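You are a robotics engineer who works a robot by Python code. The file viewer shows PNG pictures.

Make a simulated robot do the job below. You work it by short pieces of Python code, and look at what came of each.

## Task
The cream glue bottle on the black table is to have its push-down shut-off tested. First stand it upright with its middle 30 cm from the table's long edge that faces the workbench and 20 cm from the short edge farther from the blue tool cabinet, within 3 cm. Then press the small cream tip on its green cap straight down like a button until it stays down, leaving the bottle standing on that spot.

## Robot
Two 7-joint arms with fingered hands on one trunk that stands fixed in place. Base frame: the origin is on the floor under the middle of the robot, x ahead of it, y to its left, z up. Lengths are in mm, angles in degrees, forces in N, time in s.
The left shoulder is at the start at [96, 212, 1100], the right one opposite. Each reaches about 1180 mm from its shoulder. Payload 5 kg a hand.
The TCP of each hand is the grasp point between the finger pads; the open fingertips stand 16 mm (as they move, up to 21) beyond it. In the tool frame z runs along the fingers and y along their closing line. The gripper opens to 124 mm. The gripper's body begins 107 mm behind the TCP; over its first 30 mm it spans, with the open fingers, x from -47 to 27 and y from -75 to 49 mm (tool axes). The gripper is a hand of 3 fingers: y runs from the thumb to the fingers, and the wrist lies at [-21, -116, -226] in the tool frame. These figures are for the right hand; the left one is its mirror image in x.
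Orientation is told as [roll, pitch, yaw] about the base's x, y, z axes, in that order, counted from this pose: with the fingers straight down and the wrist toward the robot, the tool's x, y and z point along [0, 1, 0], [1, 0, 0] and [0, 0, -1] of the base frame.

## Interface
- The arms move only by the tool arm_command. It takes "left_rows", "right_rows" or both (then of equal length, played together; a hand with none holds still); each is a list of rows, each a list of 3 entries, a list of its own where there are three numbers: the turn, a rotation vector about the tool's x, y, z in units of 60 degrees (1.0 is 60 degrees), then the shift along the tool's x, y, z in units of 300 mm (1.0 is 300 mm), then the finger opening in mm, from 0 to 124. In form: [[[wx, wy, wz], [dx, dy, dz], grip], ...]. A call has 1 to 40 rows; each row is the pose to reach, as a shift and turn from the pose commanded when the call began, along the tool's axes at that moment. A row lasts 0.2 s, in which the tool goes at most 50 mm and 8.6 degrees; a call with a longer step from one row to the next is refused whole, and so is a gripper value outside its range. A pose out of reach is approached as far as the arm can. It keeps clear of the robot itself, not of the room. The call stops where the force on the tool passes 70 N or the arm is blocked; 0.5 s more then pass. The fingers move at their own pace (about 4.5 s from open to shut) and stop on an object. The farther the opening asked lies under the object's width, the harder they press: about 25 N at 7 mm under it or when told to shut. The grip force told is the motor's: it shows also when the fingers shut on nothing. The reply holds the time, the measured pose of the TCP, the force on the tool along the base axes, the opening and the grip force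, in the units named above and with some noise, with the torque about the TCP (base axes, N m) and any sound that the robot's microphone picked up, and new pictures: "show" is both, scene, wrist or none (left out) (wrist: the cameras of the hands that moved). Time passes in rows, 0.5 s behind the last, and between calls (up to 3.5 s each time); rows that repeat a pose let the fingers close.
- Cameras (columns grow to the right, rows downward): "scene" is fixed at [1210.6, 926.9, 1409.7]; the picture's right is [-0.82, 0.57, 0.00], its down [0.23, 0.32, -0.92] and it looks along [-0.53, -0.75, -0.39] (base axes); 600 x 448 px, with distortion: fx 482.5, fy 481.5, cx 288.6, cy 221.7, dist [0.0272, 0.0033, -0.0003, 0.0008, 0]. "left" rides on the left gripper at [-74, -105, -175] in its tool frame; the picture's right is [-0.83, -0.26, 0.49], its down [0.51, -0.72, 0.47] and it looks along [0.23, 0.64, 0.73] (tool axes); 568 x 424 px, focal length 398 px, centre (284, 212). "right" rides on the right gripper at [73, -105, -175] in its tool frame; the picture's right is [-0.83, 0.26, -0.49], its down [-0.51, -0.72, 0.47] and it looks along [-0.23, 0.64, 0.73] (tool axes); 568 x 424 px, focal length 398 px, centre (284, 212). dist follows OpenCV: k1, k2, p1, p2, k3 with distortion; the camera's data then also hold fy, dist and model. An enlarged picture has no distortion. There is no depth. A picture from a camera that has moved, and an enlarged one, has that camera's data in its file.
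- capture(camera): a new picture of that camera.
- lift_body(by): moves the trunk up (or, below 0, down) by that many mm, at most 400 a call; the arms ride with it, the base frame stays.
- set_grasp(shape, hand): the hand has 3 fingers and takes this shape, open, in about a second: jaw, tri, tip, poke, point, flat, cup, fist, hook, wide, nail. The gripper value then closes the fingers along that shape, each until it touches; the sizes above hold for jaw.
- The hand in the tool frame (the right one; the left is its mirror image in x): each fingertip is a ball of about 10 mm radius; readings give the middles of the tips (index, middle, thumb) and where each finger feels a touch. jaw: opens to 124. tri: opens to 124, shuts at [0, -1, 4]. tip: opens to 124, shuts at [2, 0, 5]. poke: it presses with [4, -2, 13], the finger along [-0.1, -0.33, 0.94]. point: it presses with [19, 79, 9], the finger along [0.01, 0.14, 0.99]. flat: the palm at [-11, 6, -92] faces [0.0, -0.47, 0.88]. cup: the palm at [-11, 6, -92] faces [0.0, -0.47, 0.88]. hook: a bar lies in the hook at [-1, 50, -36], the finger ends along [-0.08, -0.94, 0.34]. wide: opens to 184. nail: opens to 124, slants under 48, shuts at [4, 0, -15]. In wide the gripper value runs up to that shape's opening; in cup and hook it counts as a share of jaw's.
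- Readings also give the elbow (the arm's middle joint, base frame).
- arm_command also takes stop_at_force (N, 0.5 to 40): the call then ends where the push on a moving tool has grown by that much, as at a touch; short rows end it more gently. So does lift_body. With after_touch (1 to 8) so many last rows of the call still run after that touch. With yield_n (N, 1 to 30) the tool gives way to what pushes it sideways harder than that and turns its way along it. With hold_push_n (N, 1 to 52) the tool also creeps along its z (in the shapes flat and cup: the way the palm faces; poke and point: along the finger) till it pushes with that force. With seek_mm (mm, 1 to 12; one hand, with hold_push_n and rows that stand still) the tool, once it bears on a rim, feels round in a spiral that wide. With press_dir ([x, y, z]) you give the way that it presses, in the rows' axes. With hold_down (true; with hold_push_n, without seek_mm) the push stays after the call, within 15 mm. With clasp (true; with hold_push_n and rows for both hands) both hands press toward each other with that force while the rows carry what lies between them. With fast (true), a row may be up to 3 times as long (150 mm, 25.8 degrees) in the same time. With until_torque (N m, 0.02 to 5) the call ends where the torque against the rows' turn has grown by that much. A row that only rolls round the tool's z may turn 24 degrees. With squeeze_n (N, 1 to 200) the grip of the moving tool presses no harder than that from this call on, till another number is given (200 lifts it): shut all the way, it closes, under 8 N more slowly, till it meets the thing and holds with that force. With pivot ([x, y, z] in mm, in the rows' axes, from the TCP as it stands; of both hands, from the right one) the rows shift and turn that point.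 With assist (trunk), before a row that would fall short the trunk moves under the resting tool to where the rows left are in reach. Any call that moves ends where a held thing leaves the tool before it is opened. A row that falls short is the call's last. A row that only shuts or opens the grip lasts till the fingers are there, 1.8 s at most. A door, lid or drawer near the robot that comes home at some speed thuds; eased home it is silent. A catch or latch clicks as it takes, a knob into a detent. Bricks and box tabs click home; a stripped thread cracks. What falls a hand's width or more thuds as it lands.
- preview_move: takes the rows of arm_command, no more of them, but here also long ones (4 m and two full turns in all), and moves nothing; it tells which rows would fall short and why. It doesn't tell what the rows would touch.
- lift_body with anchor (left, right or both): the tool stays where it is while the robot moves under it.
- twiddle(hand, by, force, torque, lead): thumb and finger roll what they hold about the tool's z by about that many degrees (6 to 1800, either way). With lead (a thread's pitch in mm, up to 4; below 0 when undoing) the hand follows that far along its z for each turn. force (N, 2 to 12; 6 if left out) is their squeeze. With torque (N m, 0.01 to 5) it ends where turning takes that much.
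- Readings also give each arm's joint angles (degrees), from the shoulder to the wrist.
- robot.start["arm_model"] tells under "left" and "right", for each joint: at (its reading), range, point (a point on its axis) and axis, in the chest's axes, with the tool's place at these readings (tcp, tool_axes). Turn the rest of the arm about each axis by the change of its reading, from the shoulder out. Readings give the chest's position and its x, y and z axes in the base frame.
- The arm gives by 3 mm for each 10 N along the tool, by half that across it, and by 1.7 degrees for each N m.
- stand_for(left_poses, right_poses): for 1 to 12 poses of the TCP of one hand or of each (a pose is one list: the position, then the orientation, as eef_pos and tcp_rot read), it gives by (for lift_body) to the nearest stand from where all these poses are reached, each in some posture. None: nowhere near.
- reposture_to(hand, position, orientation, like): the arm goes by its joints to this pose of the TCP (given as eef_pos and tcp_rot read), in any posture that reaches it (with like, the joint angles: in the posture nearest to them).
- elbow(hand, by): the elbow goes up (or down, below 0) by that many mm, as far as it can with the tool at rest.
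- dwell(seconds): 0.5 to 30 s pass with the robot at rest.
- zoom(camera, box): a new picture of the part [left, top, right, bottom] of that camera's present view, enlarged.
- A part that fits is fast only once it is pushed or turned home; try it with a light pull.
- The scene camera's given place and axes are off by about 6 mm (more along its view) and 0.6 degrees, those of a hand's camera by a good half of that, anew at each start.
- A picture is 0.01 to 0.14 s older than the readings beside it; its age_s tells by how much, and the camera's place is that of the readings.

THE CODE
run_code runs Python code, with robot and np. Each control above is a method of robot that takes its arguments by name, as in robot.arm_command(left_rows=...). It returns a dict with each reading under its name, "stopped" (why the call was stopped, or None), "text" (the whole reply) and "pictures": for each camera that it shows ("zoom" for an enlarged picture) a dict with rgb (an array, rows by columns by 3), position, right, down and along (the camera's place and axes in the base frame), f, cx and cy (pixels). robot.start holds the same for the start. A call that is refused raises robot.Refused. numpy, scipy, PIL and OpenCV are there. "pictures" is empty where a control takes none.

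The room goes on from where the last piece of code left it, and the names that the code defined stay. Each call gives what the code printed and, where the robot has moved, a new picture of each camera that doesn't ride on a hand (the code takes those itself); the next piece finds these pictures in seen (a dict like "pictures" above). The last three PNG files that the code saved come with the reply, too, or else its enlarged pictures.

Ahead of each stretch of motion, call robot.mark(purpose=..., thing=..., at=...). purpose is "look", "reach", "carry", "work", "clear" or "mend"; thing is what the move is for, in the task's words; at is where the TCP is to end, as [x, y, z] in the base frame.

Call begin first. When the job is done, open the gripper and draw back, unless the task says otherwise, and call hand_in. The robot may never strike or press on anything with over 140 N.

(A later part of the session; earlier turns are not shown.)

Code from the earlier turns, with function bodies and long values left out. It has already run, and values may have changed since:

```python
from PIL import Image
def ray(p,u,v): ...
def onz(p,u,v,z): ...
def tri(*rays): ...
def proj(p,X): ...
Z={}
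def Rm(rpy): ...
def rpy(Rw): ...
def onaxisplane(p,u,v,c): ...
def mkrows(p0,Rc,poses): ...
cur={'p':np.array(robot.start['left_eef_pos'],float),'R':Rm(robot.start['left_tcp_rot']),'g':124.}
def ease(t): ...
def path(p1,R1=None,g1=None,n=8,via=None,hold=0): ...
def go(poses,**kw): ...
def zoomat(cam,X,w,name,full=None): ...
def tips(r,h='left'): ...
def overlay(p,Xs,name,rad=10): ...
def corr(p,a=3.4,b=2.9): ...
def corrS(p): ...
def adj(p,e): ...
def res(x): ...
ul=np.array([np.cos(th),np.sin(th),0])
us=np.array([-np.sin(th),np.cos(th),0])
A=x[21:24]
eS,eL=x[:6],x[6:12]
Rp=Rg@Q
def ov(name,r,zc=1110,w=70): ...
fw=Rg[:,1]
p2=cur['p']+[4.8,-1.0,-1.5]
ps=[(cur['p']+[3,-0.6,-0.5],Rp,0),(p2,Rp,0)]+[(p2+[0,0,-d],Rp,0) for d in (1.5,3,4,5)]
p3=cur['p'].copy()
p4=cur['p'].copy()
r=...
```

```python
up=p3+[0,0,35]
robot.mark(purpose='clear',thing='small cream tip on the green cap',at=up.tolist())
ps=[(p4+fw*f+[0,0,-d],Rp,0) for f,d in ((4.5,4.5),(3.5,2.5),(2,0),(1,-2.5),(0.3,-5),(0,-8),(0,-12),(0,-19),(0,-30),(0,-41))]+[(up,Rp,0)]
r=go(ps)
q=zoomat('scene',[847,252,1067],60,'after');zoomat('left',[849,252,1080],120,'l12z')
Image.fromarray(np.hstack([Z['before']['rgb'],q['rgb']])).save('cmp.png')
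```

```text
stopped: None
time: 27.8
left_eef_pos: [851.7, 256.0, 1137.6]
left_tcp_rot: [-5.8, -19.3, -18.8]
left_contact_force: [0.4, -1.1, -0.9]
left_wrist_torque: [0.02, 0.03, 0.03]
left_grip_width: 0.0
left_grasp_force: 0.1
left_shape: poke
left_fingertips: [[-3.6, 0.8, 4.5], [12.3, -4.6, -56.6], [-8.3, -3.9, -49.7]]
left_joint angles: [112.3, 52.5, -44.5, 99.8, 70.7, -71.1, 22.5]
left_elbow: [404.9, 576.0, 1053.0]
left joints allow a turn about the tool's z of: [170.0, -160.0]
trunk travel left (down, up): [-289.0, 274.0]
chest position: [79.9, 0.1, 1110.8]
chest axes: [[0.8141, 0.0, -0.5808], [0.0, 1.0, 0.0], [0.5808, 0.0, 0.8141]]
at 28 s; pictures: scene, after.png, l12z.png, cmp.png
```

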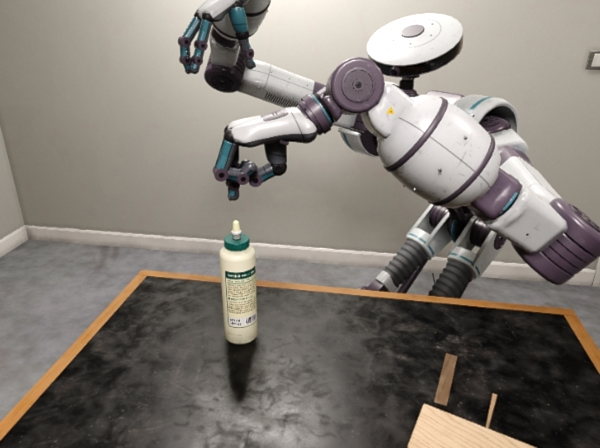

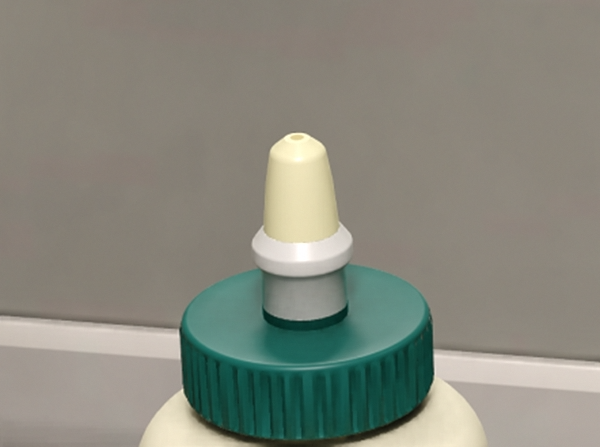

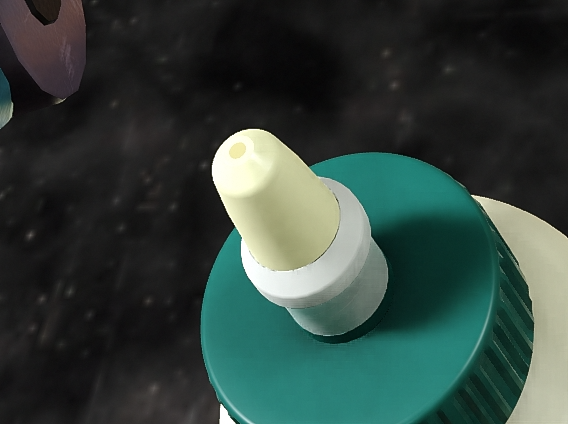

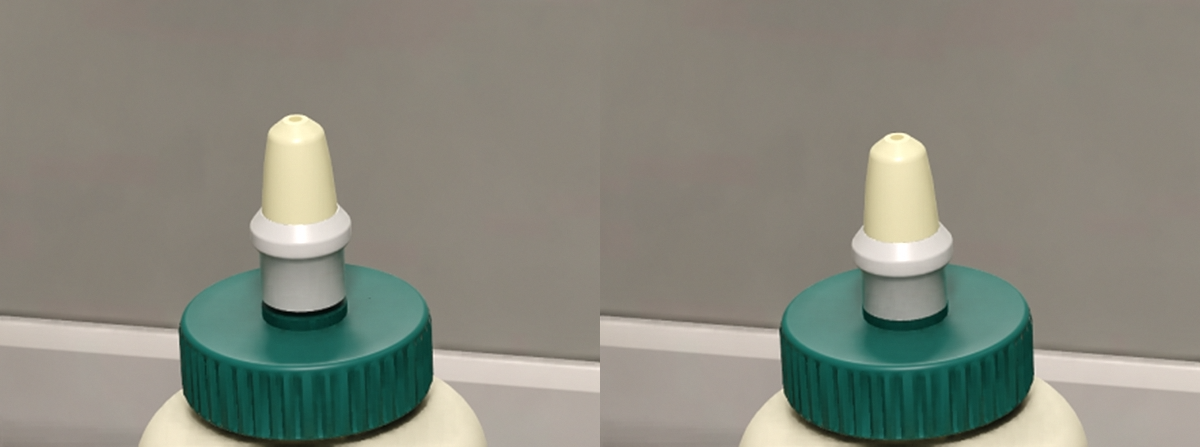

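```python
end=cur['p']+[-90,35,100]
robot.mark(purpose='clear',thing='cream glue bottle',at=end.tolist())
r=go(path(end,Rp,0,n=7))
r=robot.set_grasp(shape='jaw',hand='left');print(r['left_grip_width'],r['stopped'])
q=zoomat('scene',[847,252,1067],60,'final');zoomat('scene',[847,252,965],200,'final2')
X,e=tri(ray(adj(Z['l12z'],eL),238,150),ray(adj(Z['after'],eS),297,137));print(X,e,'from long edge',(X-A)@us,'from short edge',(X-A)@ul)
```

```text
stopped: None
time: 29.6
left_eef_pos: [760.6, 290.8, 1238.3]
left_tcp_rot: [-5.7, -19.5, -18.9]
left_contact_force: [0.4, 0.0, -1.1]
left_wrist_torque: [-0.02, 0.01, 0.03]
left_grip_width: 0.0
left_grasp_force: 0.1
left_shape: poke
left_fingertips: [[-4.9, 1.2, 4.1], [12.3, -4.6, -56.6], [-8.3, -3.9, -49.7]]
left_joint angles: [119.0, 57.9, -39.6, 104.8, 78.9, -80.7, 24.4]
left_elbow: [370.8, 605.1, 1098.6]
left joints allow a turn about the tool's z of: [150.0, -120.0]
trunk travel left (down, up): [-289.0, 274.0]
chest position: [78.9, -0.3, 1112.1]
chest axes: [[0.8145, 0.0001, -0.5802], [0.0, 1.0, 0.0001], [0.5802, 0.0, 0.8145]]
115.4 None
[ 848.82  251.86 1086.86] [0.25484153765653744, 0.2548415376565825] from long edge 296.02334432068557 from short edge 197.87912563940088
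at 31 s; pictures: scene, final.png, final2.png
```

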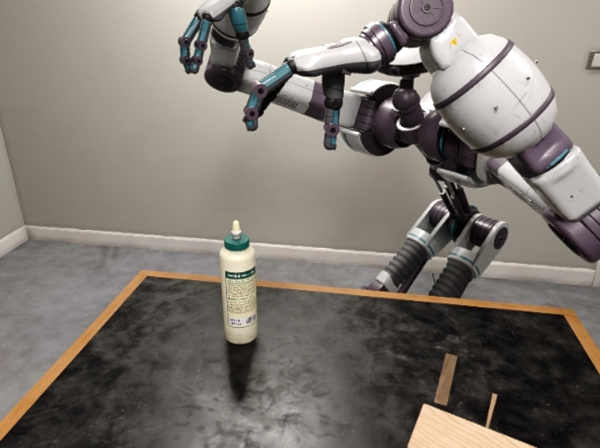

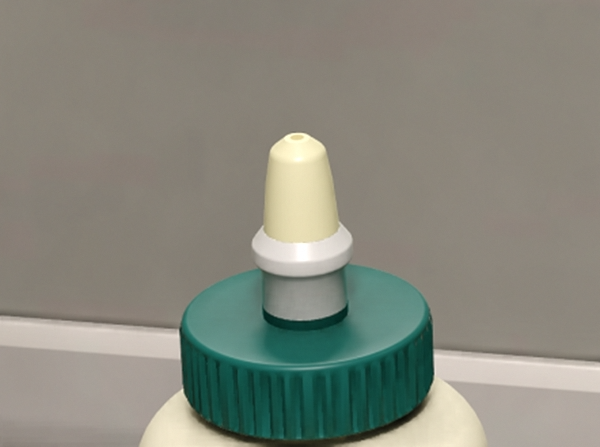

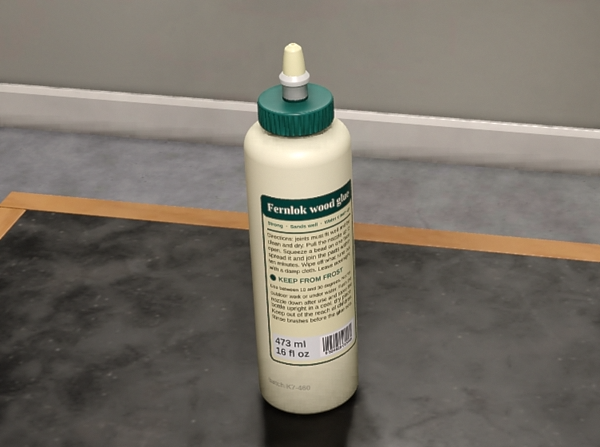

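Request:
hand_in()

```text
Handed in.
```

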